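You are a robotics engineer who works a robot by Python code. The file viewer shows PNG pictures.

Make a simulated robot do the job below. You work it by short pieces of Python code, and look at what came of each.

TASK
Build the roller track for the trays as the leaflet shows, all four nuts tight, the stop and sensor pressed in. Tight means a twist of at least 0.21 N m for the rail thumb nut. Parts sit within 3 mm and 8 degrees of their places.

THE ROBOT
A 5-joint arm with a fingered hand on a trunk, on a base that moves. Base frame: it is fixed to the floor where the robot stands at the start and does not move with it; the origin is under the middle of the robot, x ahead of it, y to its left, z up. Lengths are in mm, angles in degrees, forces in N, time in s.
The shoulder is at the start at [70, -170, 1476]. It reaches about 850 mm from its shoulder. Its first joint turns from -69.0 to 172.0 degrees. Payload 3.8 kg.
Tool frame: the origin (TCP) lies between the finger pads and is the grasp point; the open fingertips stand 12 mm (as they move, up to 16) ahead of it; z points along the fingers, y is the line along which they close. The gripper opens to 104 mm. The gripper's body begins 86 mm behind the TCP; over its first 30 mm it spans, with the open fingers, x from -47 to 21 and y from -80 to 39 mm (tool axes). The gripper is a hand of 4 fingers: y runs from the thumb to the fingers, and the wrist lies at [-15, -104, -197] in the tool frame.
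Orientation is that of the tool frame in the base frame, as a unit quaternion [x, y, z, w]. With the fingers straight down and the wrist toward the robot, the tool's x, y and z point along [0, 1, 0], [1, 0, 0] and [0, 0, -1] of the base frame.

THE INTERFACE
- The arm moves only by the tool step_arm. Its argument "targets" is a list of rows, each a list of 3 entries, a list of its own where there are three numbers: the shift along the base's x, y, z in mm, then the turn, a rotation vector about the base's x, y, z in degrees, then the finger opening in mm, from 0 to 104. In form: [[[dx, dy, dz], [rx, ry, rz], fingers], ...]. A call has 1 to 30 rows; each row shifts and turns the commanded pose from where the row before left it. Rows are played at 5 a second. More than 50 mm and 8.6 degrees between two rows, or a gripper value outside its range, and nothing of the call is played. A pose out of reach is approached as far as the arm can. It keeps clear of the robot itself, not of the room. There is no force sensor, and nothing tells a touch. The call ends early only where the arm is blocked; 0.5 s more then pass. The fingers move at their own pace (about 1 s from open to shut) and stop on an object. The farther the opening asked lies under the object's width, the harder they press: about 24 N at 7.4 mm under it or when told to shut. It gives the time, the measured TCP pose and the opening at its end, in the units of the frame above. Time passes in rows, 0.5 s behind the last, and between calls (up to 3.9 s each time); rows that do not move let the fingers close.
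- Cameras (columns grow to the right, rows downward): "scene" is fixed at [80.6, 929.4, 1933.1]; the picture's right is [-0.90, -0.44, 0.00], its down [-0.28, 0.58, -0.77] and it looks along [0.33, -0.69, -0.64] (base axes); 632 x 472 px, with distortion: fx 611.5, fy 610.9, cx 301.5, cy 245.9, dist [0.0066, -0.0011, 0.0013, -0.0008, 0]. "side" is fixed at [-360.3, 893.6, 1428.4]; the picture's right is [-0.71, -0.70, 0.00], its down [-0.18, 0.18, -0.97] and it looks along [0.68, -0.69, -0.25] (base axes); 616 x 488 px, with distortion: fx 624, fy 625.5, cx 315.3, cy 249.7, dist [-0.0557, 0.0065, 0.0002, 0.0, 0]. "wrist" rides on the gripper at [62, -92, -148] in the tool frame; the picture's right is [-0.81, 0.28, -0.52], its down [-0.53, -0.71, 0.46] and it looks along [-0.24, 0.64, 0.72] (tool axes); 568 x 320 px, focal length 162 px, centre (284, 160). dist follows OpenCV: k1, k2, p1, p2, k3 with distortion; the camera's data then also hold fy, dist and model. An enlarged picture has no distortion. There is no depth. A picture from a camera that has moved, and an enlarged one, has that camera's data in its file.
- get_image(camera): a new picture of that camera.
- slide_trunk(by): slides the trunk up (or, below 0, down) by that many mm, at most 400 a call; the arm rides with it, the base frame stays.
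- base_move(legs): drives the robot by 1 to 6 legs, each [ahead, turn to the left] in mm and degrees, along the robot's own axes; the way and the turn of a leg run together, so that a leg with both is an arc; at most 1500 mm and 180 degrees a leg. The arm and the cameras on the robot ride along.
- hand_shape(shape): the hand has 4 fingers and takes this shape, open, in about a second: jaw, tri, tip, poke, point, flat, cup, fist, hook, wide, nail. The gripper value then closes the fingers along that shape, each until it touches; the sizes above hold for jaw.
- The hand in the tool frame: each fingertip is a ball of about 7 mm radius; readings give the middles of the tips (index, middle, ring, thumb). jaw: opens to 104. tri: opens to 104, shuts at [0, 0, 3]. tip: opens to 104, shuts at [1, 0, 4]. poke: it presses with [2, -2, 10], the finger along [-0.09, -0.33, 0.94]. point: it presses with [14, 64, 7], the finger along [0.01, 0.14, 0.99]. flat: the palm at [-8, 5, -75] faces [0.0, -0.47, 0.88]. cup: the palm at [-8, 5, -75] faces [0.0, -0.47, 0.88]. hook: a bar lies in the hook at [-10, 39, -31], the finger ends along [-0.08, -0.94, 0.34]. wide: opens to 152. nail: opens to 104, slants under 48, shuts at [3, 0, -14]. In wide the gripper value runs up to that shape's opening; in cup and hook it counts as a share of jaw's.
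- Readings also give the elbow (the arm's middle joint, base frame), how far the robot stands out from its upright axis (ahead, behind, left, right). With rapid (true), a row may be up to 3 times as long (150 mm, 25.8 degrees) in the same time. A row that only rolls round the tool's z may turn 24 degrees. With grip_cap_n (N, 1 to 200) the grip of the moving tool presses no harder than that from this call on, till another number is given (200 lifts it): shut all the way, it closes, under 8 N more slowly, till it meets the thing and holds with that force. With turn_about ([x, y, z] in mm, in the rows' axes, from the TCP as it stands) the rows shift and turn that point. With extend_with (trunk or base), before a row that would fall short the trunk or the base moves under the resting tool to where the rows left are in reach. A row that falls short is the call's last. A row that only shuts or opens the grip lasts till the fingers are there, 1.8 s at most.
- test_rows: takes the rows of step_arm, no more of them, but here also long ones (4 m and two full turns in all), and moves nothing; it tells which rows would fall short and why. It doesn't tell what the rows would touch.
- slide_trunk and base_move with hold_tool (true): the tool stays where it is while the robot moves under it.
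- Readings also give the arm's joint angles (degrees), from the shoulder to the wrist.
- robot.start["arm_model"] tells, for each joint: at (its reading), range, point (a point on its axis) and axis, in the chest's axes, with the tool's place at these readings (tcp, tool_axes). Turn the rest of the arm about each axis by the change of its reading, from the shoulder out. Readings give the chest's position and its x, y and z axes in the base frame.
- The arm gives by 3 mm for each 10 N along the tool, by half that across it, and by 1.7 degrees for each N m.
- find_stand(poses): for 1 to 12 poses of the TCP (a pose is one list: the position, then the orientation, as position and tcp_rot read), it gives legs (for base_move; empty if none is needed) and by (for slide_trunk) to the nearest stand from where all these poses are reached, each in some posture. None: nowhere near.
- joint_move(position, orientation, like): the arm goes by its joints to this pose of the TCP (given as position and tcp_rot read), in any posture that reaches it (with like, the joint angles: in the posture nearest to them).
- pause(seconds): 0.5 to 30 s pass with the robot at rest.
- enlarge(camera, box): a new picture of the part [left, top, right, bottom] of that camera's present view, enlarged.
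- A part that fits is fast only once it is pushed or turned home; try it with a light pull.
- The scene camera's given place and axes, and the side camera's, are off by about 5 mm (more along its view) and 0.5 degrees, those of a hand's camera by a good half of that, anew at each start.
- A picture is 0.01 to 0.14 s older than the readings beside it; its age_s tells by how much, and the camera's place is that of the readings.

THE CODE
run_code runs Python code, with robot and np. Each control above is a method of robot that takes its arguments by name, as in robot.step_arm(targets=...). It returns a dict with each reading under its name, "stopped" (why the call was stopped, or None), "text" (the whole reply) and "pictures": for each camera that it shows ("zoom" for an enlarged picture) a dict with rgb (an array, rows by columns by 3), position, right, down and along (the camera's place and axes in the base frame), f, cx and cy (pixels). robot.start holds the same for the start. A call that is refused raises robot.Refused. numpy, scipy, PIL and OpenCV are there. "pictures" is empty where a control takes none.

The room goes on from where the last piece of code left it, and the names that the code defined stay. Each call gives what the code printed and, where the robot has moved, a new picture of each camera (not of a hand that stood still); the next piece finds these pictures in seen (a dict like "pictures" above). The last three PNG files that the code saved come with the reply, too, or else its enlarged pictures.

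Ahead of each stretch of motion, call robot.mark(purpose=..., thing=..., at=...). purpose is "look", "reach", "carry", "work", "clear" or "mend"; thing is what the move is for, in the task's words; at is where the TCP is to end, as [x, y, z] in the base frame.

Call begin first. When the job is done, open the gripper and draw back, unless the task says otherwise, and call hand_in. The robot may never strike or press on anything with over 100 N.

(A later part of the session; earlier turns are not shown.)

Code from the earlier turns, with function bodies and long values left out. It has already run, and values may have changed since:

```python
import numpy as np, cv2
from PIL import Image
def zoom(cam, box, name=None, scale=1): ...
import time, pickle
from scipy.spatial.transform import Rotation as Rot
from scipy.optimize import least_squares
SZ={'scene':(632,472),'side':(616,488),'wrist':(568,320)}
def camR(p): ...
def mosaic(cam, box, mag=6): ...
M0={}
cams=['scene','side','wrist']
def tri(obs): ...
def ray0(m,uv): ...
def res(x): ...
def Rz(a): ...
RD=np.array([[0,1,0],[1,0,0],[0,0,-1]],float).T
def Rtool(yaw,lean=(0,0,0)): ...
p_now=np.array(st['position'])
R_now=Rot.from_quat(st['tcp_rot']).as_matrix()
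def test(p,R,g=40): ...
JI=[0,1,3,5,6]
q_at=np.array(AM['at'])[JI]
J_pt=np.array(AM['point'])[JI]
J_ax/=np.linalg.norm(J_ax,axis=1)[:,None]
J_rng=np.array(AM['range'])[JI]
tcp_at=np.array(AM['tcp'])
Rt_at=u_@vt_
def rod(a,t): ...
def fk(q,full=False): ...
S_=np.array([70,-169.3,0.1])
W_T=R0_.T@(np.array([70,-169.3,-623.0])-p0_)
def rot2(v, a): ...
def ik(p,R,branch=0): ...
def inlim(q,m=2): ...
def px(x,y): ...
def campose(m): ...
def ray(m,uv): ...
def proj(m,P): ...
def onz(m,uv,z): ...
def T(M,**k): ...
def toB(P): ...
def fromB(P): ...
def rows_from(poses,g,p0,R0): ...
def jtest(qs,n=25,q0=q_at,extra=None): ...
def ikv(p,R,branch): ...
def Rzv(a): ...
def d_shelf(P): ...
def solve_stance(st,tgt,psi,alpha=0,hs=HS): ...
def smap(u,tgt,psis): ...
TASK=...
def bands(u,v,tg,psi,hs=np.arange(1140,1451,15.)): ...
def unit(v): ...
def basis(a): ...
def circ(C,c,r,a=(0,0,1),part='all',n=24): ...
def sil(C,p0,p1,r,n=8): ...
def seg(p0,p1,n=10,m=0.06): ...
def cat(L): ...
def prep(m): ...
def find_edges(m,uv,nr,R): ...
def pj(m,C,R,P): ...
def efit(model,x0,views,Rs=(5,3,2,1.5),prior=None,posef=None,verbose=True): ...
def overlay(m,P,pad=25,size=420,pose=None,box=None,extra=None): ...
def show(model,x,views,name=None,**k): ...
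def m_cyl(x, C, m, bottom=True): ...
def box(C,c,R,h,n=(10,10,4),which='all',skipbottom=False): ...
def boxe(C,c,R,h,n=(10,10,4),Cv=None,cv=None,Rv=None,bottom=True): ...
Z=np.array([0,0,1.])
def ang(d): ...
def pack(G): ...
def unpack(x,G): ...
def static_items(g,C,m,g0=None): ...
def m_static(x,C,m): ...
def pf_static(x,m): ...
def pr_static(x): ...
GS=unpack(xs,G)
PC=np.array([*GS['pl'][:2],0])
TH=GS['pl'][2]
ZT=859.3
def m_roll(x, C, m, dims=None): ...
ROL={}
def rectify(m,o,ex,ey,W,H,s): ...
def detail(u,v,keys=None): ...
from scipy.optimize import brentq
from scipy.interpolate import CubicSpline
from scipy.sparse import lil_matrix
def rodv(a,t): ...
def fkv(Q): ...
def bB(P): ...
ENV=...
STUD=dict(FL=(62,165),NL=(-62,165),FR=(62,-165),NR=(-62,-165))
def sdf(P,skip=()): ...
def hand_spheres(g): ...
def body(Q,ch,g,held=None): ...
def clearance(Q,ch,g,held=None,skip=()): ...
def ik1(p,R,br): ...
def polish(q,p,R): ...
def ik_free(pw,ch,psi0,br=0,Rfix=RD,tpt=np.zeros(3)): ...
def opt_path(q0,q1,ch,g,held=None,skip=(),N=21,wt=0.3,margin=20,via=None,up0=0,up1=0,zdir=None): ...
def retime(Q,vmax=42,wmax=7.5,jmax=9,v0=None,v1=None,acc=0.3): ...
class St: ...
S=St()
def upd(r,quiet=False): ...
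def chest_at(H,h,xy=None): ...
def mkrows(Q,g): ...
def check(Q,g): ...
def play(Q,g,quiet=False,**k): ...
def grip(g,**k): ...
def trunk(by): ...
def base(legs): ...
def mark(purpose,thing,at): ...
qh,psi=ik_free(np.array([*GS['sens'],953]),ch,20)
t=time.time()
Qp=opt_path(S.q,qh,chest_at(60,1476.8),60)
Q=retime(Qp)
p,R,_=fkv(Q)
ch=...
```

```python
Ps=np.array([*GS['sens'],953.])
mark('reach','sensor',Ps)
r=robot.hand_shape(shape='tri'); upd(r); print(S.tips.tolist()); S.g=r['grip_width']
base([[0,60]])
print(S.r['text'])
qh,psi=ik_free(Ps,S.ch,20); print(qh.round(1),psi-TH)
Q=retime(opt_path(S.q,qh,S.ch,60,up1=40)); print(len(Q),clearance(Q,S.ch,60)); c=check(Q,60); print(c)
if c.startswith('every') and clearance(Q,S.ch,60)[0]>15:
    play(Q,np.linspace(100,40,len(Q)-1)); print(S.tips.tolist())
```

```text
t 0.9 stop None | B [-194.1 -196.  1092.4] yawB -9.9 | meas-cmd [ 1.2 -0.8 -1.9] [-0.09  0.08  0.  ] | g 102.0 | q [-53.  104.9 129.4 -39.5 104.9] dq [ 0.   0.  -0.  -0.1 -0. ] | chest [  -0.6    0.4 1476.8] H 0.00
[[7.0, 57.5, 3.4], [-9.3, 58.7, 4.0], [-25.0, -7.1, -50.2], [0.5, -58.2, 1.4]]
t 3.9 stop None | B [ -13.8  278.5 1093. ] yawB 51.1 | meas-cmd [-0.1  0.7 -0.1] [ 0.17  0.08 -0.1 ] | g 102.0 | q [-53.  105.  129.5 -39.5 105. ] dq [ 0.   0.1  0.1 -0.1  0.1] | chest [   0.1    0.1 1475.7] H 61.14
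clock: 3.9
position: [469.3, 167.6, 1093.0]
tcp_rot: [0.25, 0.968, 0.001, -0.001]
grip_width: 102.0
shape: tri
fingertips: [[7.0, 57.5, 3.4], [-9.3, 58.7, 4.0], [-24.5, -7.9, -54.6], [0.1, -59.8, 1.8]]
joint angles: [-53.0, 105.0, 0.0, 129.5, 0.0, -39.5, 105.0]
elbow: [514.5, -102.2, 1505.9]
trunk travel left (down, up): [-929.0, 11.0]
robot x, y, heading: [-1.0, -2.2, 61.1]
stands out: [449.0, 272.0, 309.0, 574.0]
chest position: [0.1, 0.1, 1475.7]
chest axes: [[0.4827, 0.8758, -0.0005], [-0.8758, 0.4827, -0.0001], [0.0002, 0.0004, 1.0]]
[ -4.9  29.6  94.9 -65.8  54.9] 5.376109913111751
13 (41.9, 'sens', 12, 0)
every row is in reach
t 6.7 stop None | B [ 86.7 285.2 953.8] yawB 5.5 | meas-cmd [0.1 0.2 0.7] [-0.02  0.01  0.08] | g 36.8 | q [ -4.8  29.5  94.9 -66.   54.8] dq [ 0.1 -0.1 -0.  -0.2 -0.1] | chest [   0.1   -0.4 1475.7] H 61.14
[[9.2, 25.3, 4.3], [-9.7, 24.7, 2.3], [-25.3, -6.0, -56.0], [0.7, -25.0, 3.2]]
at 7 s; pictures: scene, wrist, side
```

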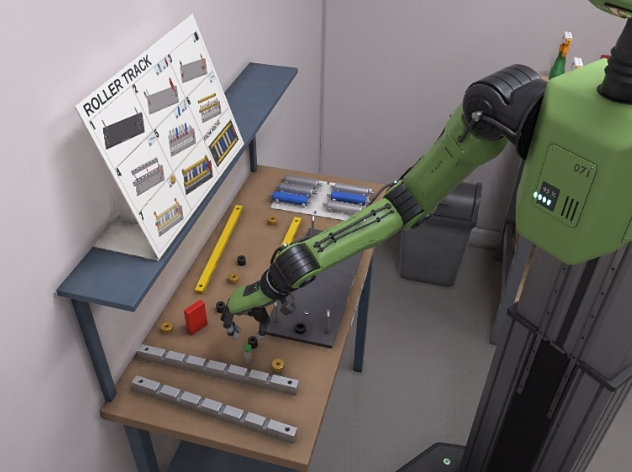

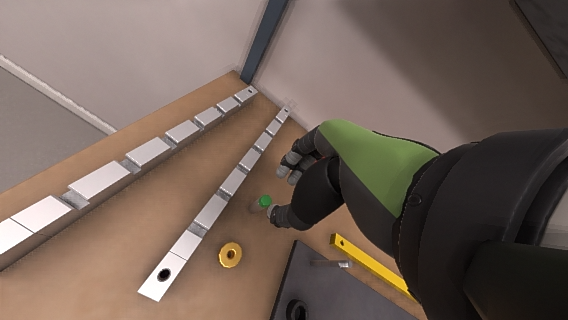

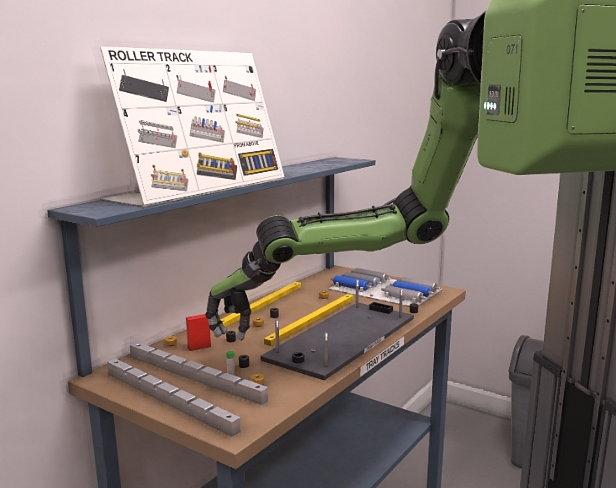

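```python
def look(cam,P,half=None):
    """one sharp enlargement centred on world point(s) P"""
    p=seen[cam] if cam!='wrist' else WR()
    m=dict(p); m['cam']=cam; uv=np.atleast_2d(proj(m,np.atleast_2d(P))); W,H=SZ[cam]
    if cam=='side':
        r2=((uv-[m['cx'],m['cy']])**2).sum(1,keepdims=True)/m['f']**2; uv=[m['cx'],m['cy']]+(uv-[m['cx'],m['cy']])*(1-0.0557*r2)
    bw,bh=np.ceil(W/6),np.ceil(H/6); pad=half or 8
    l,t=uv.min(0)-pad; r,b=uv.max(0)+pad
    if r-l<bw: c=(l+r)/2; l=np.clip(c-bw/2,0,W-bw); r=l+bw
    if b-t<bh: c=(t+b)/2; t=np.clip(c-bh/2,0,H-bh); b=t+bh
    return mosaic(cam,[int(l),int(t),int(l)+int(r-l+.01),int(t)+int(b-t+.01)])
def WR(): return robot.get_image(camera='wrist')['pictures']['wrist']
def tipsW(): return S.p+S.tips@S.R.T
A1=dict(scene=look('scene',S.p+[0,0,10]),side=look('side',S.p+[0,0,30]),wrist=mosaic('wrist',[120,70,400,320]))
ims=[]
for c in cams:
    m=A1[c]; C=campose(m)[0]; P=np.vstack([circ(C,t,7,C-t)[0] for t in tipsW()[[0,1,3]]])
    ims.append(overlay(m,P,pad=70 if c!='wrist' else 60,size=600))
Image.fromarray(np.hstack(ims)).save('a.png')
m=A1['wrist']; I=static_items(GS,campose(m)[0],m); P=cat(list(I.values()))[0]
Image.fromarray(overlay(m,P,size=1200,box=(np.array(m['rgb'].shape[1::-1])/2,max(m['rgb'].shape)/2))).save('b.png')
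print(S.R.T@(m['position']-S.p), S.Rc.T@(m['position']-S.pc), camR(m)@S.R)
w=robot.start['pictures']['wrist']; print(R_now.T@(w['position']-p_now), camR(w)@R_now)
```

```text
code16:4: RuntimeWarning: invalid value encountered in divide
  def unit(v): v=np.asarray(v,float); return v/np.linalg.norm(v)
[  63.67151915  -93.57300705 -148.8       ] [  63.77328257  -93.42859512 -149.52427576] [[-0.81068522  0.27572309 -0.51649419]
 [-0.53254103 -0.71382992  0.45480424]
 [-0.24328897  0.64375743  0.72552522]]
[  60.2887179   -93.8112821  -149.35288362] [[-0.81192959  0.27424159 -0.51532698]
 [-0.53157185 -0.71216633  0.45853079]
 [-0.24125031  0.64622803  0.72400803]]
at 7 s; pictures: a.png, b.png
```

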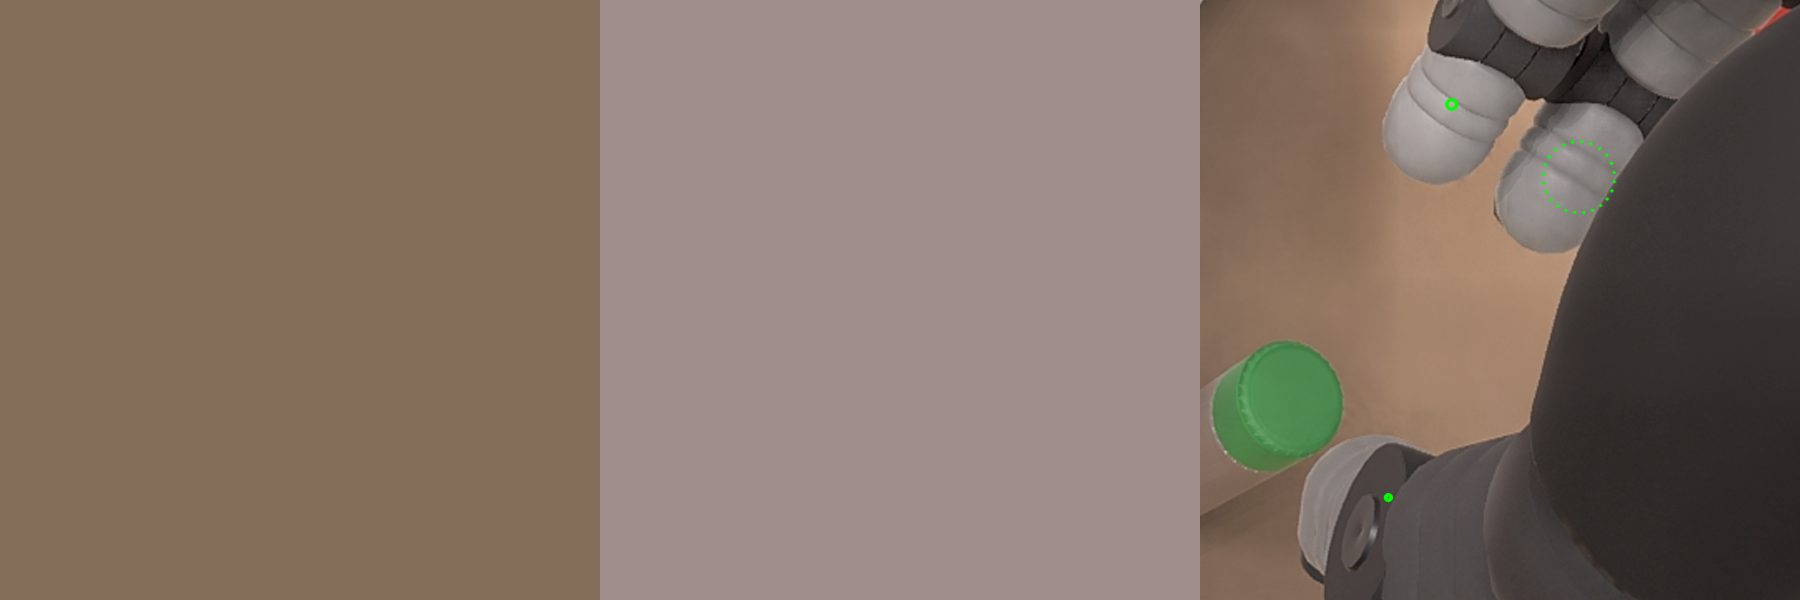

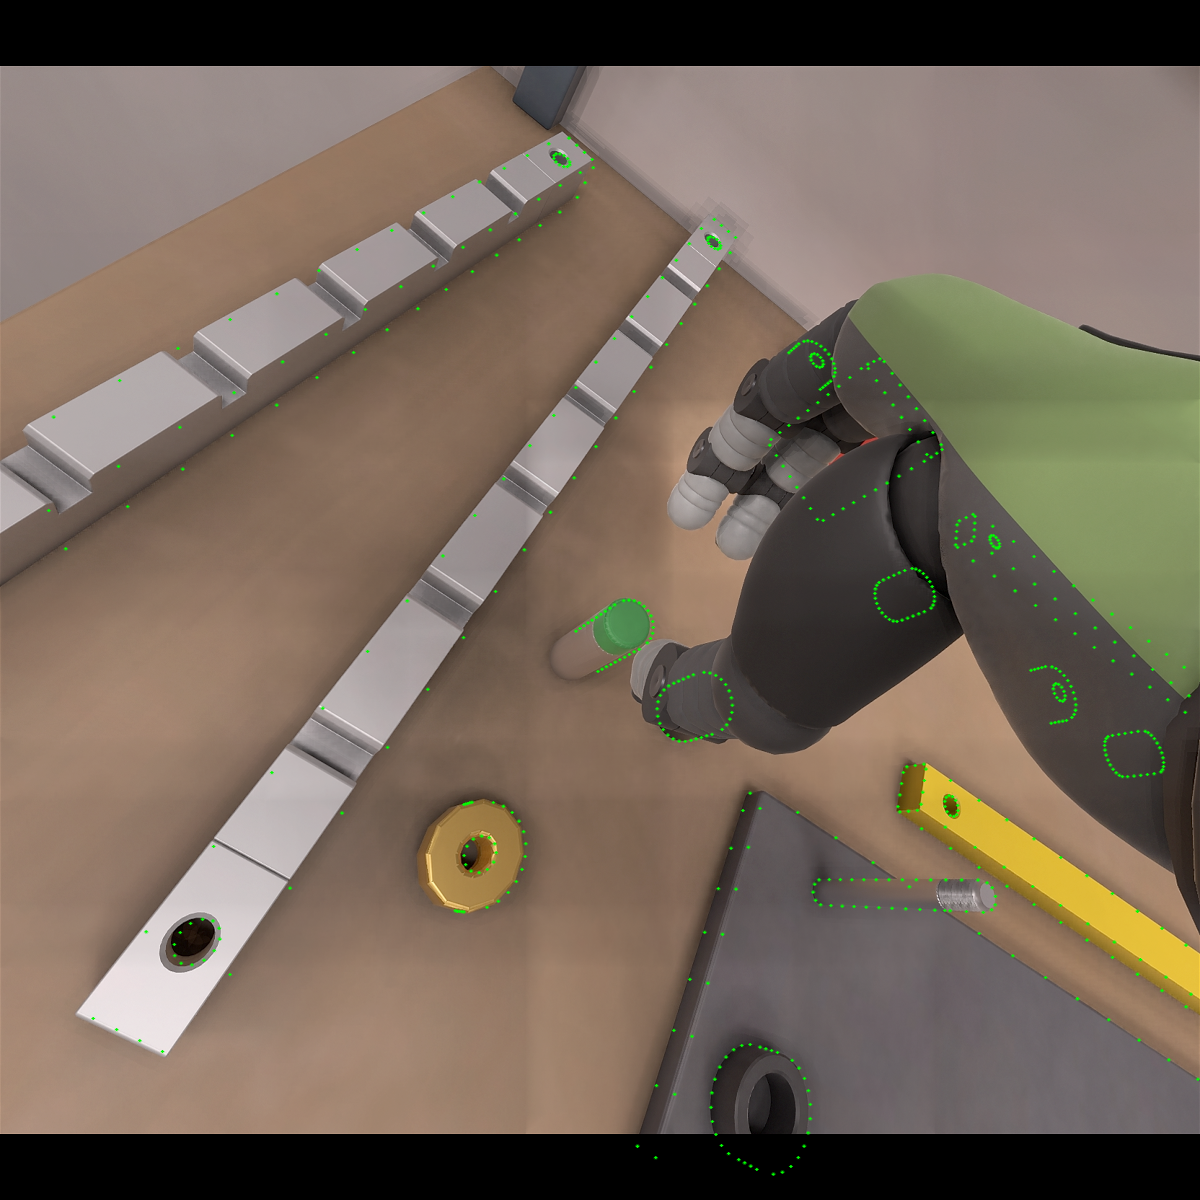

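```python
def ball(C,c,r,n=24):
    e1,e2=basis(C-c); t=np.linspace(0,2*np.pi,n,endpoint=False)
    return c+r*(np.outer(np.cos(t),e1)+np.outer(np.sin(t),e2)), -np.outer(np.sin(t),e1)+np.outer(np.cos(t),e2)
from matplotlib_free import x if False else None
```

```text
Traceback (most recent call last):
  File "code24", line 5
    from matplotlib_free import x if False else None
                                  ^^
SyntaxError: invalid syntax
at 7 s; pictures: none, as the robot has not moved
```

```python
def ball(C,c,r,n=24):
    e1,e2=basis(C-c); t=np.linspace(0,2*np.pi,n,endpoint=False)
    return c+r*(np.outer(np.cos(t),e1)+np.outer(np.sin(t),e2)), -np.outer(np.sin(t),e1)+np.outer(np.cos(t),e2)
HANDPOLY=np.array([(568,120),(568,320),(412,320),(392,268),(352,232),(343,209),(308,236),(272,232),(262,214),(266,198),(285,192),(272,170),(290,143),(322,116),(345,116),(400,130)],np.float32)
HANDPOLY_OPEN=np.array([(568,120),(568,320),(412,320),(392,268),(352,232),(343,209),(308,238),(262,265),(250,255),(262,214),(285,192),(272,170),(288,143),(322,116),(345,116),(400,130)],np.float32)
def visible(m,C,R,P,skip=(),robot_on=True,tol=1.5):
    uv=pj(m,C,R,P); H,W=m['rgb'].shape[:2]; ok=(uv[:,0]>4)&(uv[:,0]<W-4)&(uv[:,1]>4)&(uv[:,1]<H-4)&((P-C)@R[2]>20)
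    if m['cam']=='wrist':
        n=(uv-[m['cx'],m['cy']])/m['f']*162.1+[284,160]; poly=HANDPOLY_OPEN if S.g>55 else HANDPOLY
        ok&=np.array([cv2.pointPolygonTest(poly,(float(a),float(b)),False)<0 for a,b in np.clip(n,-1e4,1e4)])
    elif robot_on:
        B,rr=body(S.q,CH(),S.g); B=B[0]@Rz(TH).T+[PC[0],PC[1],0]; d=C-P; L=np.linalg.norm(d,axis=1); d/=L[:,None]
        t=np.einsum('nkj,nj->nk',B[None]-P[:,None],d); dist=np.linalg.norm(B[None]-P[:,None]-t[...,None]*d[:,None],axis=2)
        ok&=~((t>0)&(dist<rr*1.1+2)).any(1)
    d=C-P; d/=np.linalg.norm(d,axis=1)[:,None]; X=P[:,None]+d[:,None]*np.arange(5,150,3.)[None,:,None]
    ok&=sdf((X-[PC[0],PC[1],0])@Rz(TH),skip=tuple(skip)+('wall',))[0].min(1)>-tol
    return ok
def CH(): return getattr(S,'che',None) or S.ch
LM=['plate','FL','NL','FR','NR','sock','slot','S1','S2','S3','S4','N1','N2','N3','N4','YA','YB','R1','R2','stop','sens']
def landmarks(C,m):
    I=static_items(GS,C,m); L=[I[k] for k in LM if k in I]
    for k in ROL:
        L.append(m_roll(ROL[k],C,m,dims=(14,50.5,3.95,65.4)))
    return cat(L+EXTRA(C,m))
def EXTRA(C,m): return []
def pnp(m,C0,R0,Rs=(9,6,3,2),skip=()):
    P,Tg=landmarks(C0,dict(m,position=C0)); ok=visible(m,C0,R0,P,skip); P,Tg=P[ok],Tg[ok]
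    pf=lambda x,m:(C0+x[:3],Rot.from_rotvec(np.radians(x[3:])).as_matrix()@R0); m['rs']=1.5
    x=efit(lambda x,C,m:(P,Tg),np.zeros(6),[m],Rs=Rs,posef=pf,prior=lambda x:x/[6,6,6,1,1,1]); m['pose']=pf(x,m); m['lm']=P; return m['pose']
_cp=campose
def campose(m): return m['pose'] if 'pose' in m else _cp(m)
m=A1['wrist']; C,R=pnp(m,*_cp(m))
print('cam in tool (cmd)',(S.Rc.T@(C-S.pc)).round(2),'(meas)',(S.R.T@(C-S.p)).round(2)); print((R@S.Rc).round(4))
C_,R_=_cp(M0['wrist']); print('start',(R_now.T@(C_-p_now)).round(2)); print((R_@R_now).round(4))
ims=[]
for c in cams:
    m=A1[c]; C=campose(m)[0]; P=np.vstack([ball(C,t,7)[0] for t in (S.pc+S.tips@S.Rc.T)[[0,1,3]]])
    ims.append(overlay(m,P,pad=70 if c!='wrist' else 60,size=560))
Image.fromarray(np.hstack(ims)).save('a.png')
Image.fromarray(overlay(m,m['lm'],size=1000,box=(np.array(m['rgb'].shape[1::-1])/2,max(m['rgb'].shape)/2))).save('b.png')
```

```text
fit med 0.2 used [307] [323]
cam in tool (cmd) [  63.06  -93.28 -149.14] (meas) [  62.96  -93.43 -148.42]
[[-0.8098  0.278  -0.5166]
 [-0.533  -0.7166  0.4499]
 [-0.2451  0.6397  0.7285]]
start [  60.71  -94.19 -149.86]
[[-0.8112  0.2771 -0.515 ]
 [-0.5322 -0.7149  0.4536]
 [-0.2425  0.642   0.7273]]
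at 7 s; pictures: a.png, b.png
```

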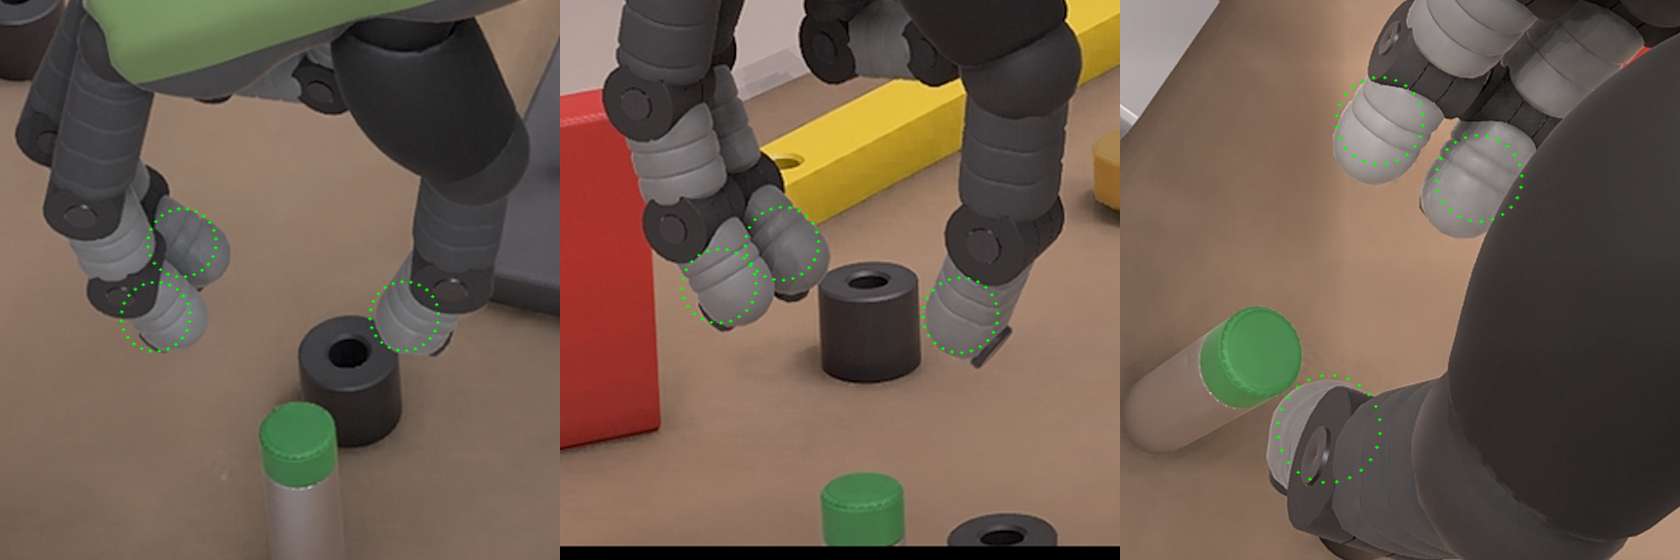

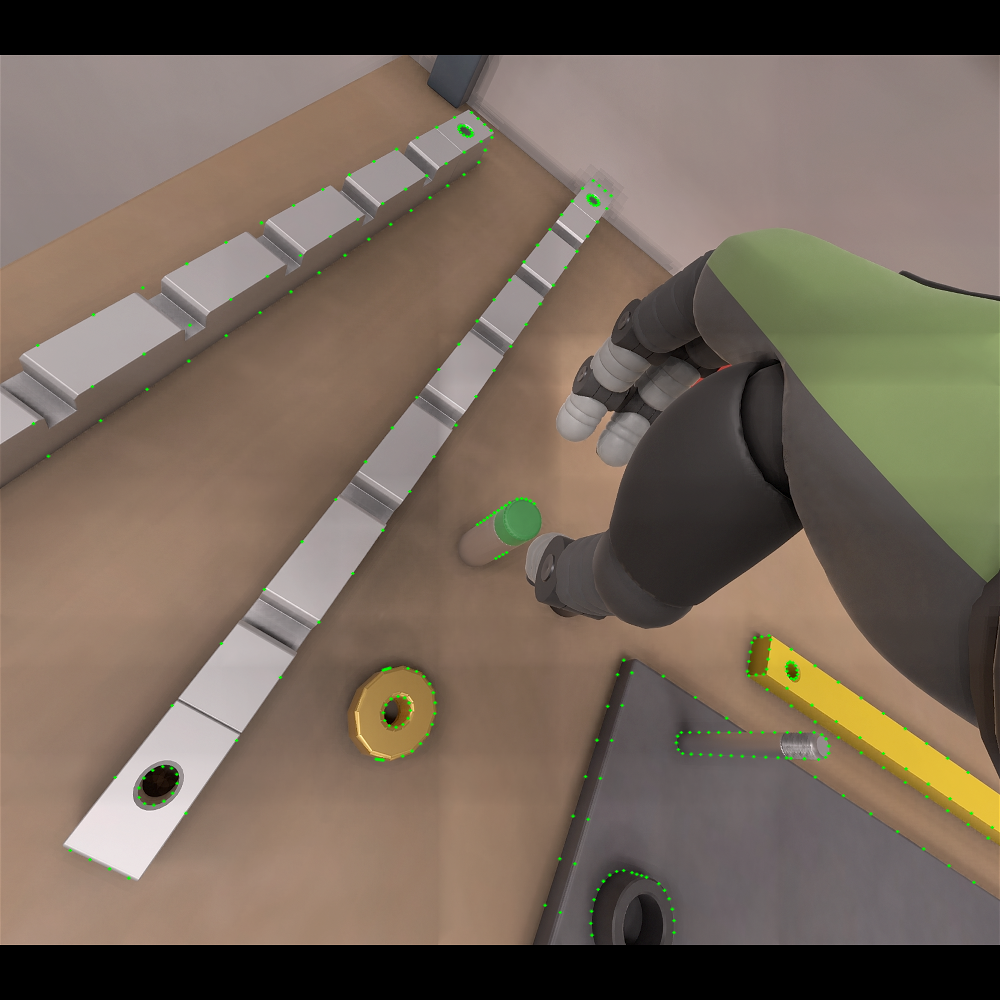

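```python
# tip balls: use only the distal part of each outline
def m_tips(x,C,m):
    L=[]
    for i,dr in enumerate([(0,-.75,.65),(0,-.75,.65),(0,.6,.8)]):
        c=S.pc+S.Rc@x[3*i:3*i+3]; d=S.Rc@np.array(dr); v=unit(C-c); e1=unit(d-v*(d@v)); e2=np.cross(v,e1); t=np.linspace(-1.3,1.3,16)
        if m['cam']=='wrist' and i==2: t=np.linspace(-.3,1.0,16)
        L.append((c+x[9]*(np.outer(np.cos(t),e1)+np.outer(np.sin(t),e2)), -np.outer(np.sin(t),e1)+np.outer(np.cos(t),e2)))
    return cat(L)
VA=[A1[c] for c in cams]
x=efit(m_tips,[9.5,22.5,5,-9,22.5,4,0.5,-25,3.5,7],VA,Rs=(5,3,2,1.5)); print(x.round(2))
show(m_tips,x,VA,'a.png',size=500,pad=30)
# joints from the earlier overlay (crop coordinates -> picture)
def uncrop(m,P,pad,size,uvs):
    uv=proj(m,P); c=(uv.min(0)+uv.max(0))/2; h=(uv.max(0)-uv.min(0)).max()/2+pad; return np.array(uvs)*2*h/size+c-h
def crop_of(c,uv):
    m=A1[c]; C=campose(m)[0]; P=np.vstack([ball(C,t,7)[0] for t in (S.pc+S.tips@S.Rc.T)[[0,1,3]]]); return uncrop(m,P,70,560,uv)
for n,a,b in [('index DIP cap',(112,296),(673-560,228)),('index PIP cap',(80,215),(636-560,103)),('thumb IP cap',(451,290),(983-560,245)),('ring joint',(319,90),(824-560,42)),('thumb MCP',(475,165),(1025-560,72))]:
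    P=T(A1,scene=crop_of('scene',a),side=crop_of('side',b)); print(n,(S.Rc.T@(P-S.pc)).round(1))
```

```text
fit med 0.18 used [45, 47, 48] [48, 48, 48]
[  8.47  21.86   4.49  -9.08  21.83   4.43   1.42 -26.33   3.27   7.12]
index DIP cap [15.5 31.4 -8.3]
index PIP cap [ 18.6  35.6 -34.2]
thumb IP cap [  9.6 -37.6 -16.8]
ring joint [  1.3  -4.6 -52.3]
thumb MCP [  3.9 -43.3 -49.6]
at 7 s; pictures: a.png
```

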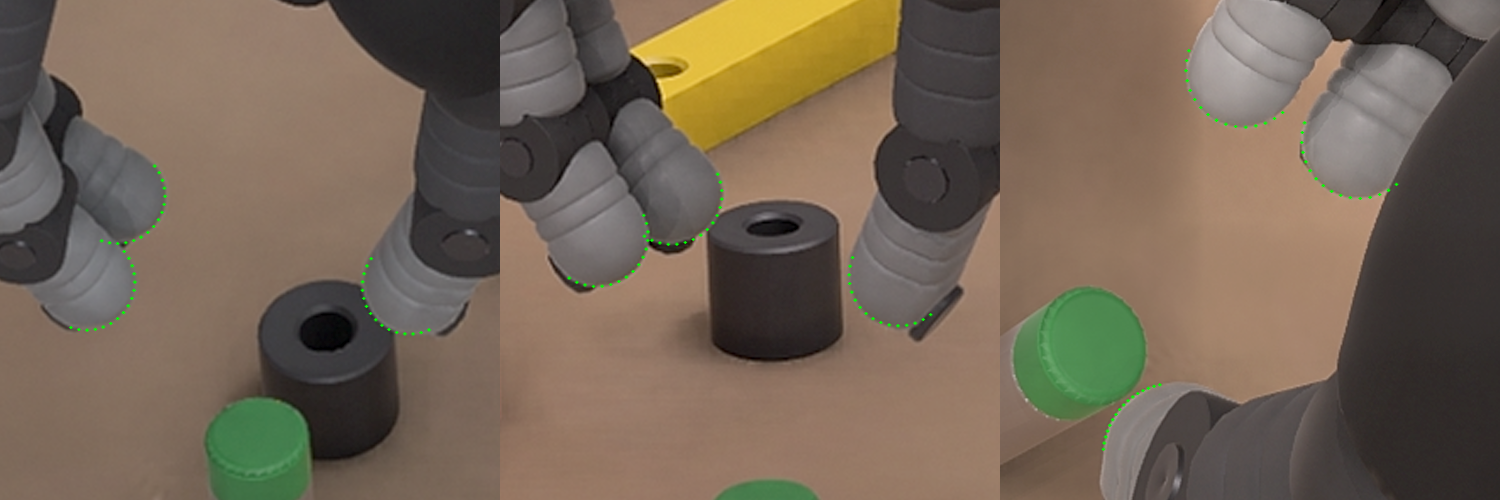

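```python
m=A1['wrist']; C,R=m['pose']; R_ct=R@S.Rc; t_ct=S.Rc.T@(C-S.pc)-np.array([0.4,-2.2,0.4])
def hand_spheres(g):
    y=g/2+5.5; L=[]
    for x in (9,-9): L+=[[x,y,4.3,7.2],[x,y+9.5,-8.5,8.5],[x,y*0.8+16,-21,8],[x,y*0.65+21,-34,9.5],[x,y*0.3+24,-55,10],[x,24,-75,12]]
    L+=[[0,-y,3.3,7.2],[0,-y-5.5,-7,7.5],[0,-y*0.9-13.5,-17,9.5],[0,-y*0.75-20,-33,9.5],[2,-y*0.6-27,-50,13],[0,-35,-75,19],[-25,-5,-55,9],[-27,15,-48,9],[-12,0,-95,30],[-12,-35,-115,35],[-15,-71,-153,42],[62,-92,-148,26],[-15,-104,-197,52]]
    return np.array(L,float)
S.off=np.zeros(3); S.looks=[]
def localize(m,verbose=True):
    """chest pose in the pictures' frame, from the wrist camera's fitted pose"""
    C,R=m['pose']; Rt=R.T@R_ct; pt=C-Rt@t_ct; p,Rq=fk(S.q); Mx=Rt@Rq.T; H=np.degrees(np.arctan2(Mx[1,0]-Mx[0,1],Mx[0,0]+Mx[1,1]))
    old=CH(); S.che=(pt-Rz(H)@p,Rz(H)); S.pv,S.Rv=pt,Rt; S.off=pt-S.pc
    tilt=np.degrees(Rot.from_matrix(Rt@(Rz(H)@Rq).T).as_rotvec())
    S.looks.append(dict(pt=pt,Rt=Rt,q=S.q.copy(),ch=S.ch,p=S.p,R=S.R))
    if verbose: print('tool B',toB(pt).round(2),'vs expected',(pt-(old[0]+old[1]@p)).round(2),'dH',round(H-ang(old[1][:,0]),2),'vs reading',(pt-S.p).round(1),'H',round(H,2),'tilt err',tilt.round(2))
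def tool_now():
    p,R=fk(S.q); ch=CH(); return ch[0]+ch[1]@p,ch[1]@R
def wlook(box=(120,70,400,320),skip=()):
    m=mosaic('wrist',list(box)); p,R=tool_now(); pnp(m,p+R@t_ct,R_ct@R.T,skip=skip); localize(m); return m
def line_free(pts,Rfix=RD,tpt=np.zeros(3),q0=None,ch=None,step=6):
    """tool point along a polyline (world), yaw free; starts at q0"""
    ch=ch or CH(); q0=S.q if q0 is None else q0; p,R=fk(q0); R=ch[1]@R; cur=ch[0]+ch[1]@p+R@tpt
    Mx=R@Rfix.T; psi=np.degrees(np.arctan2(Mx[1,0]-Mx[0,1],Mx[0,0]+Mx[1,1])); R0fix=Rz(-psi)@R; dv=Rot.from_matrix(R0fix@Rfix.T).as_rotvec(); Q=[q0]; first=True
    for P in pts:
        P=np.array(P,float); n=max(2,int(np.ceil(np.linalg.norm(P-cur)/step)))
        for t in np.linspace(0,1,n+1)[1:]:
            Rf=Rot.from_rotvec(dv*(1-t)).as_matrix()@Rfix if first else Rfix
            q,psi=ik_free(cur+(P-cur)*t,ch,psi,int(Q[-1][1]>90),Rf,tpt); assert q is not None and inlim(q,1) and np.abs(q-Q[-1]).max()<20,(q,Q[-1]); Q.append(q)
        cur=P; first=False
    return np.array(Q)
localize(m)
tp=np.array([0,1.4,0]); Pg=np.array([*GS['sens'],901.])
Q=retime(line_free([Pg+[0,0,30],Pg],tpt=tp),vmax=16); print(len(Q),clearance(Q,CH(),40,skip=('sens',)),clearance(Q,CH(),38))
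mark('reach','sensor',Pg); play(Q,40); grip(0)
```

```text
tool B [ 84.32 285.17 952.67] vs expected [-2.23 -0.19 -0.4 ] dH -0.0 vs reading [-2.4 -0.4 -1.1] H 61.14 tilt err [-0.    0.01  0.  ]
7 (19.9, 'R1', 6, 0) (9.6, 'sens', 6, 6)
t 8.4 stop None | B [ 87.  284.5 901.5] yawB 11.2 | meas-cmd [-0.8 -1.3 -1.7] [-0.22  0.28 -0.1 ] | g 39.9 | q [ -3.8  26.7  83.6 -53.1  48.3] dq [ 0.3 -0.1 -0.3 -0.3 -0.1] | chest [   0.5    0.4 1477.5] H 61.14
t 10.1 stop None | B [ 87.2 284.5 901.7] yawB 11.2 | meas-cmd [-0.6 -1.3 -1.5] [-0.13  0.21 -0.1 ] | g 6.9 | q [ -3.8  26.7  83.7 -53.1  48.4] dq [ 0.3 -0.1 -0.2 -0.3 -0. ] | chest [   0.6    0.4 1477.5] H 61.14
tips [[8.9, 9.9, 4.7], [-9.2, 11.4, 3.5], [-24.2, -6.4, -55.1], [0.4, -13.3, 3.6]]
at 10 s; pictures: scene, wrist, side
```

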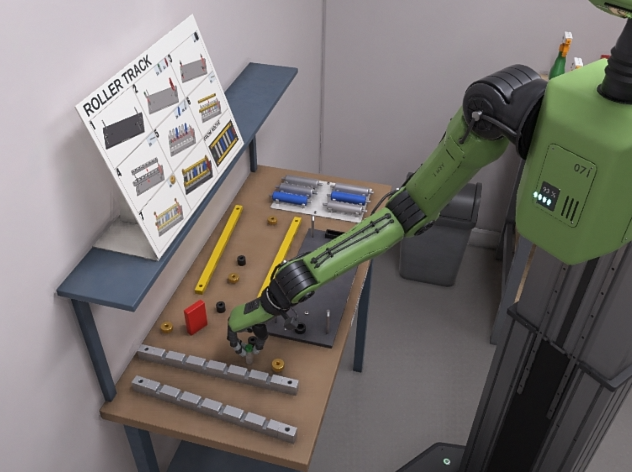

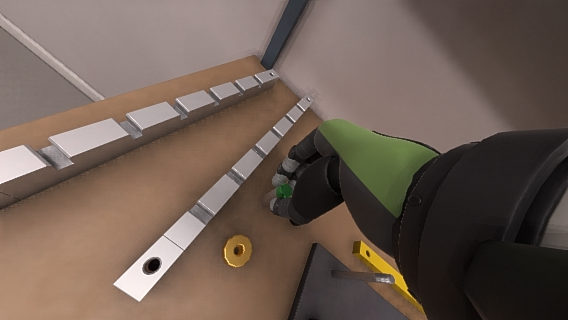

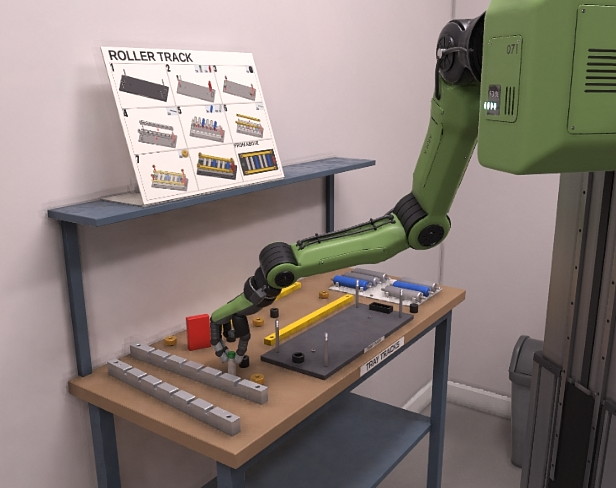

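```python
def axis_of(x): return unit([np.tan(np.radians(x[3])),np.tan(np.radians(x[4])),1])
def m_sens(x,C,m):   # x: bottom centre, lean x, lean y
    a=axis_of(x); b=np.asarray(x[:3])
    return cat([circ(C,b+a*49.3,7.7,a,part='back',n=16),sil(C,b+a*2,b+a*47,7.92,16),circ(C,b+a*0.3,7.8,a,part='front',n=20),circ(C,b+a*40,7.95,a,part='front',n=12)])
def masked(model,x0,views,skip=(),fingers=True):
    mk={}
    for m in views:
        C,R=campose(m); P,_=model(np.array(x0,float),C,m); mk[id(m)]=vis2(m,C,R,P,skip)
    return lambda x,C,m:tuple(a[mk[id(m)]] for a in model(x,C,m))
def vis2(m,C,R,P,skip):
    uv=pj(m,C,R,P); H,W=m['rgb'].shape[:2]; ok=(uv[:,0]>4)&(uv[:,0]<W-4)&(uv[:,1]>4)&(uv[:,1]<H-4)&((P-C)@R[2]>20)
    gw=(S.tips[0,1]+S.tips[1,1])/2-S.tips[3,1]-11
    B,rr=body(S.q,CH(),gw); B=B[0]@Rz(TH).T+[PC[0],PC[1],0]; nh=len(hand_spheres(gw))
    if m['cam']=='wrist':
        B,rr=B[:nh-7],rr[:nh-7]; n=(uv-[m['cx'],m['cy']])/m['f']*162.1+[284,160]
        poly=np.array([(568,120),(568,320),(412,320),(392,268),(352,232),(343,209),(305,228),(290,215),(293,186),(305,165),(322,116),(345,116),(400,130)],np.float32)
        ok&=np.array([cv2.pointPolygonTest(poly,(float(a),float(b)),False)<0 for a,b in np.clip(n,-1e4,1e4)])
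    d=C-P; d/=np.linalg.norm(d,axis=1)[:,None]; t=np.einsum('nkj,nj->nk',B[None]-P[:,None],d); dist=np.linalg.norm(B[None]-P[:,None]-t[...,None]*d[:,None],axis=2)
    ok&=~((t>-rr*0.7)&(dist<rr*1.1+1)).any(1)
    X=P[:,None]+d[:,None]*np.arange(3,150,2.)[None,:,None]
    return ok&(sdf((X-[PC[0],PC[1],0])@Rz(TH),skip=tuple(skip)+('wall',))[0].min(1)>-0.5)
LM.remove('sens'); del ENV['sens']
mw=wlook(); P=np.array([*GS['sens'],885]); VA=[look('scene',P),look('side',P),mw]
x0=[*GS['sens'],ZT,0,0]; mm=masked(m_sens,x0,VA); x=efit(mm,x0,VA,Rs=(8,5,3,2)); print(x.round(2),(x[:2]-GS['sens']).round(2))
print('bottom in tool',(S.Rv.T@(x[:3]-S.pv)).round(2),'axis',(S.Rv.T@axis_of(x)).round(3))
show(mm,x,VA,'a.png',size=480,pad=45)
```

```text
fit med 0.28 used [249] [263]
tool B [ 85.8  284.32 900.28] vs expected [ 0.69 -0.57 -0.72] dH -0.16 vs reading [-1.4 -0.4 -1.4] H 60.97 tilt err [-0.16  0.09  0.  ]
fit med 0.27 used [37, 31, 33] [37, 31, 33]
[565.08 191.15 859.73  -0.79  -1.28] [-1.97 -0.42]
bottom in tool [ 1.18 -0.93 40.55] axis [-0.018 -0.023 -1.   ]
at 10 s; pictures: a.png
```

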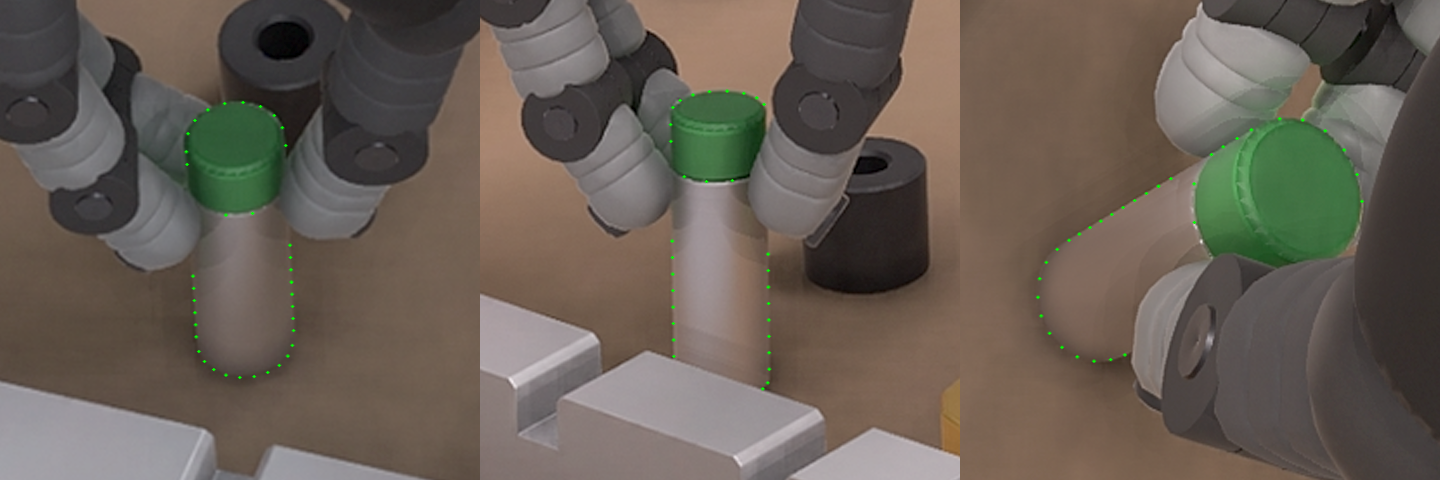

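```python
def rfix_for(a_t):
    v=RD@unit(a_t); ax=np.cross(v,Z); return Rot.from_rotvec(ax/max(np.linalg.norm(ax),1e-9)*np.arccos(np.clip(v@Z,-1,1))).as_matrix()@RD
def yaw_now(): return ang(tool_now()[1][:,1])
def carry_round(dst,b_t,a_t,held,g,up0=25,up1=0,ch=None,psi0=None,skip=(),margin=14):
    ch=ch or CH(); Rf=rfix_for(a_t); q1,psi=ik_free(np.array(dst),ch,yaw_now() if psi0 is None else psi0,0,Rf,b_t); assert q1 is not None
    p0=tool_now(); mid=(p0[0]+p0[1]@b_t+dst)/2; mid[2]=max(dst[2],(p0[0]+p0[1]@b_t)[2])+25
    qm,_=ik_free(mid,ch,(psi+yaw_now())/2,0,Rf,b_t)
    Qp=opt_path(S.q,q1,ch,g,held=held,skip=skip,via=None if qm is None else [qm],up0=up0,up1=up1,margin=margin,zdir=-unit(a_t),wt=1)
    return Qp,psi
def report(Q,g,held=None,skip=(),ch=None,every=1):
    ch=ch or CH(); p,R,_=fkv(Q); Pw=p@ch[1].T+ch[0]; Rw=ch[1]@R; P,rr=body(Q,ch,g,held); d,i,nm=sdf(P,skip); d=d-rr
    for k in list(range(0,len(Q)-1,every))+[len(Q)-1]:
        j=d[k].argmin(); print('  ',toB(Pw[k]).round(),'yaw',round(ang(Rw[k][:,1])-TH),'tilt',round(np.degrees(np.arccos(-Rw[k][2,2]))),'q',Q[k].round(),'clear',round(d[k,j]),nm[i[k,j]],j)
b_t=S.Rv.T@(x[:3]-S.pv); a_t=S.Rv.T@axis_of(x)
held=np.array([[*(b_t+a_t*s),8] for s in (8,20,32)])
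dst=fromB([0,175,ZT+26+5])
Qp,psi=carry_round(dst,b_t,a_t,held,12); Q=retime(Qp,vmax=25); report(Q,12,held)
```

```text
[ 86. 284. 900.] yaw 11 tilt 0 q [ -4.  27.  84. -53.  48.] clear 0 bench 25
   [ 86. 284. 906.] yaw 11 tilt 0 q [ -4.  27.  85. -54.  49.] clear 6 bench 25
   [ 85. 284. 917.] yaw 9 tilt 1 q [ -4.  28.  88. -58.  50.] clear 17 bench 25
   [ 77. 274. 928.] yaw 7 tilt 1 q [ -6.  29.  92. -62.  53.] clear 26 S1 25
   [ 63. 257. 930.] yaw 6 tilt 2 q [-10.  30.  96. -63.  56.] clear 25 S1 25
   [ 49. 239. 930.] yaw 6 tilt 2 q [-15.  32.  99. -63.  59.] clear 30 bench 25
   [ 36. 221. 930.] yaw 6 tilt 1 q [-19.  34. 102. -61.  62.] clear 25 plate 25
   [ 23. 202. 930.] yaw 7 tilt 1 q [-24.  36. 104. -59.  65.] clear 17 sock 25
   [ 12. 188. 930.] yaw 8 tilt 1 q [-28.  38. 106. -58.  67.] clear 5 sock 25
   [  5. 179. 931.] yaw 9 tilt 2 q [-30.  39. 107. -57.  68.] clear 5 sock 25
   [  2. 175. 931.] yaw 9 tilt 2 q [-31.  40. 108. -56.  69.] clear 5 sock 25
at 10 s; pictures: none, as the robot has not moved
```

```python
Qp,psi=carry_round(dst,b_t,a_t,held,12,up1=14); Q=retime(Qp,vmax=25); print(clearance(Q[2:-2],CH(),12,held)); mark('carry','sensor',dst+[0,0,41]); play(Q,0)
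def measure_round(model,b_t,a_t,skip=(),Rs=(8,5,3,2),wbox=(120,70,400,320),pad=45,extra=None,name='a.png',prior=None,dz=15):
    mw=wlook(wbox); b=S.pv+S.Rv@b_t; a=S.Rv@a_t; P=b+Z*dz; VA=[look('scene',P),look('side',P),mw]
    x0=np.array([*b,np.degrees(np.arctan(a[0]/a[2])),np.degrees(np.arctan(a[1]/a[2]))]); mm=masked(model,x0,VA,skip); x=efit(mm,x0,VA,Rs=Rs,prior=prior or (lambda x:(x-x0)/[3,3,3,4,4]))
    b2=S.Rv.T@(x[:3]-S.pv); a2=S.Rv.T@axis_of(x)
    print('foot B',toB(x[:3]).round(2),'lean B',(Rz(-TH)[:2,:2]@x[3:5]).round(2),'in tool',b2.round(2),a2.round(3),'change',(b2-b_t).round(2))
    show(mm,x,VA,name,size=440,pad=pad,extra=extra); S.VA=VA; return x,b2,a2
def ring(c,r): t=np.linspace(0,2*np.pi,24,endpoint=False); return np.array(c)+r*np.c_[np.cos(t),np.sin(t),0*t]
x,b_t,a_t=measure_round(m_sens,b_t,a_t,extra=ring(fromB([0,175,ZT+26]),12.5))
```

```text
(18.8, 'bench', 0, 25)
t 12.4 stop None | B [  2.7 175.2 931.1] yawB 9.4 | meas-cmd [-1.6 -1.  -2.6] [-0.24  0.1  -0.  ] | g 5.7 | q [-31.3  40.1 107.9 -56.4  68.8] dq [-0.  -0.   0.1 -0.3 -0.3] | chest [   0.6    0.4 1477.5] H 61.14
fit med 0.26 used [294] [310]
tool B [  2.02 174.1  932.93] vs expected [ 0.23 -0.73  2.1 ] dH 0.05 vs reading [-0.5 -1.2  1.8] H 61.02 tilt err [-0.35 -0.03  0.  ]
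fit med 0.27 used [33, 31, 32] [36, 38, 33]
foot B [  0.07 173.27 892.06] lean B [4.79 3.24] in tool [ 0.48 -1.05 40.91] [ 0.018  0.067 -0.998] change [-0.7  -0.12  0.35]
at 12 s; pictures: scene, wrist, side, a.png
```

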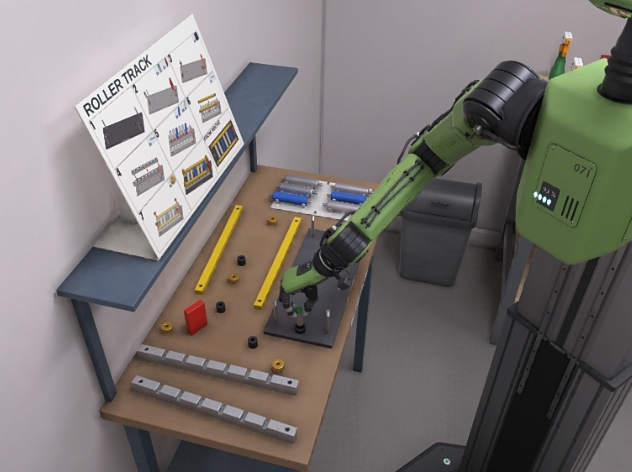

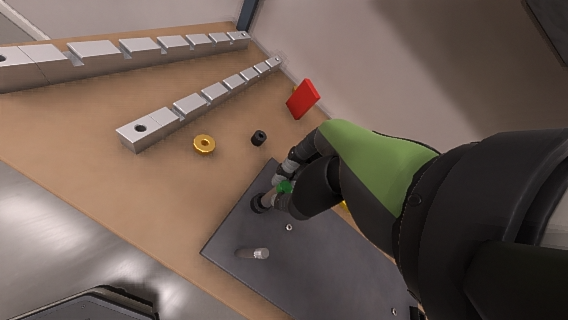

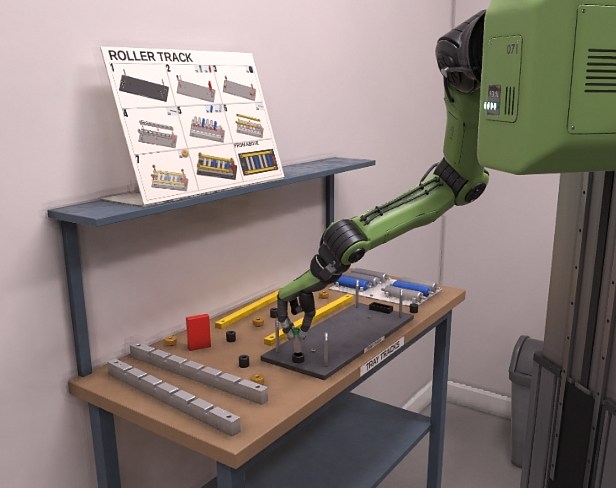

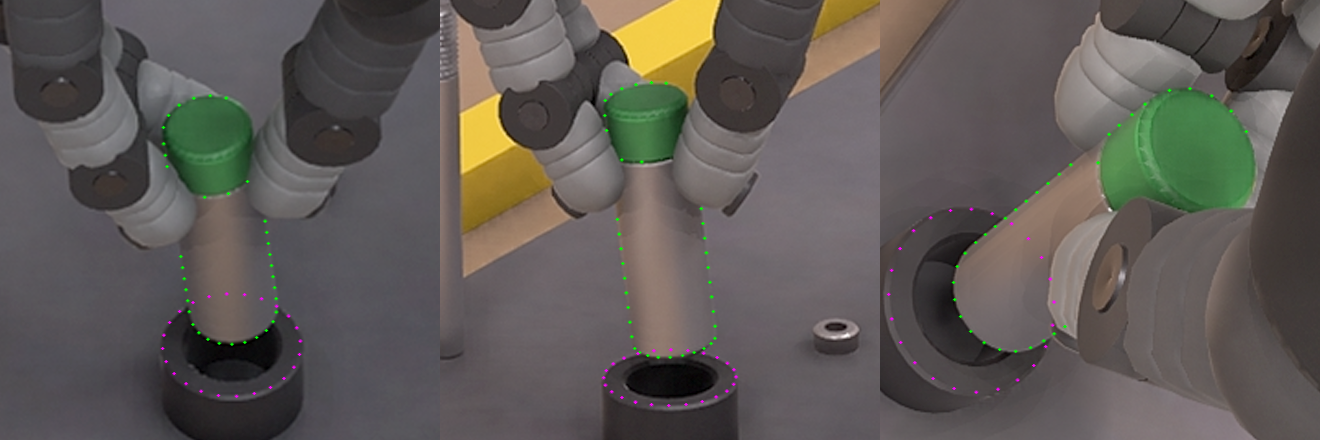

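```python
dst=fromB([0,175,ZT+26+2.0])
Q=retime(line_free([dst],rfix_for(a_t),b_t),vmax=8,wmax=3); report(Q,12,every=3); mark('carry','sensor',dst+[0,0,41]); play(Q,0); print(S.tips.tolist())
x,b_t,a_t=measure_round(m_sens,b_t,a_t,extra=ring(fromB([0,175,ZT+26]),12.5))
```

```text
[  2. 174. 933.] yaw 9 tilt 2 q [-31.  40. 108. -56.  69.] clear 23 FL 8
   [  2. 174. 932.] yaw 14 tilt 1 q [-33.  41. 107. -51.  67.] clear 23 FL 8
   [  0. 174. 930.] yaw 23 tilt 2 q [-36.  43. 106. -41.  63.] clear 26 FL 8
   [ -1. 173. 928.] yaw 30 tilt 4 q [-38.  45. 104. -33.  61.] clear 25 NL 15
   [ -1. 173. 928.] yaw 30 tilt 4 q [-38.  45. 104. -32.  60.] clear 25 NL 15
t 14.9 stop None | B [  0.1 173.2 927.1] yawB 30.3 | meas-cmd [-1.2 -1.9 -1.9] [ 0.01  0.08 -0.23] | g 3.1 | q [-38.1  45.3 103.9 -31.8  60.7] dq [-0.1  0.1  0.1 -0.1  0.3] | chest [   0.5    0.3 1477.5] H 61.14
[[12.2, 7.9, 3.5], [-8.2, 8.8, 2.9], [-25.6, -3.9, -65.0], [0.1, -9.5, 3.1]]
fit med 0.23 used [328] [339]
tool B [ -1.12 173.24 927.58] vs expected [-0.31  0.09 -0.59] dH -0.01 vs reading [-1.2 -0.2  0.5] H 61.01 tilt err [ 0.06  0.13 -0.  ]
fit med 0.24 used [35, 34, 29] [35, 36, 29]
foot B [ -1.65 178.13 886.97] lean B [ 1.29 -3.17] in tool [ 3.65 -0.65 40.73] [-0.039  0.057 -0.998] change [ 3.17  0.39 -0.18]
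at 15 s; pictures: scene, wrist, side, a.png
```

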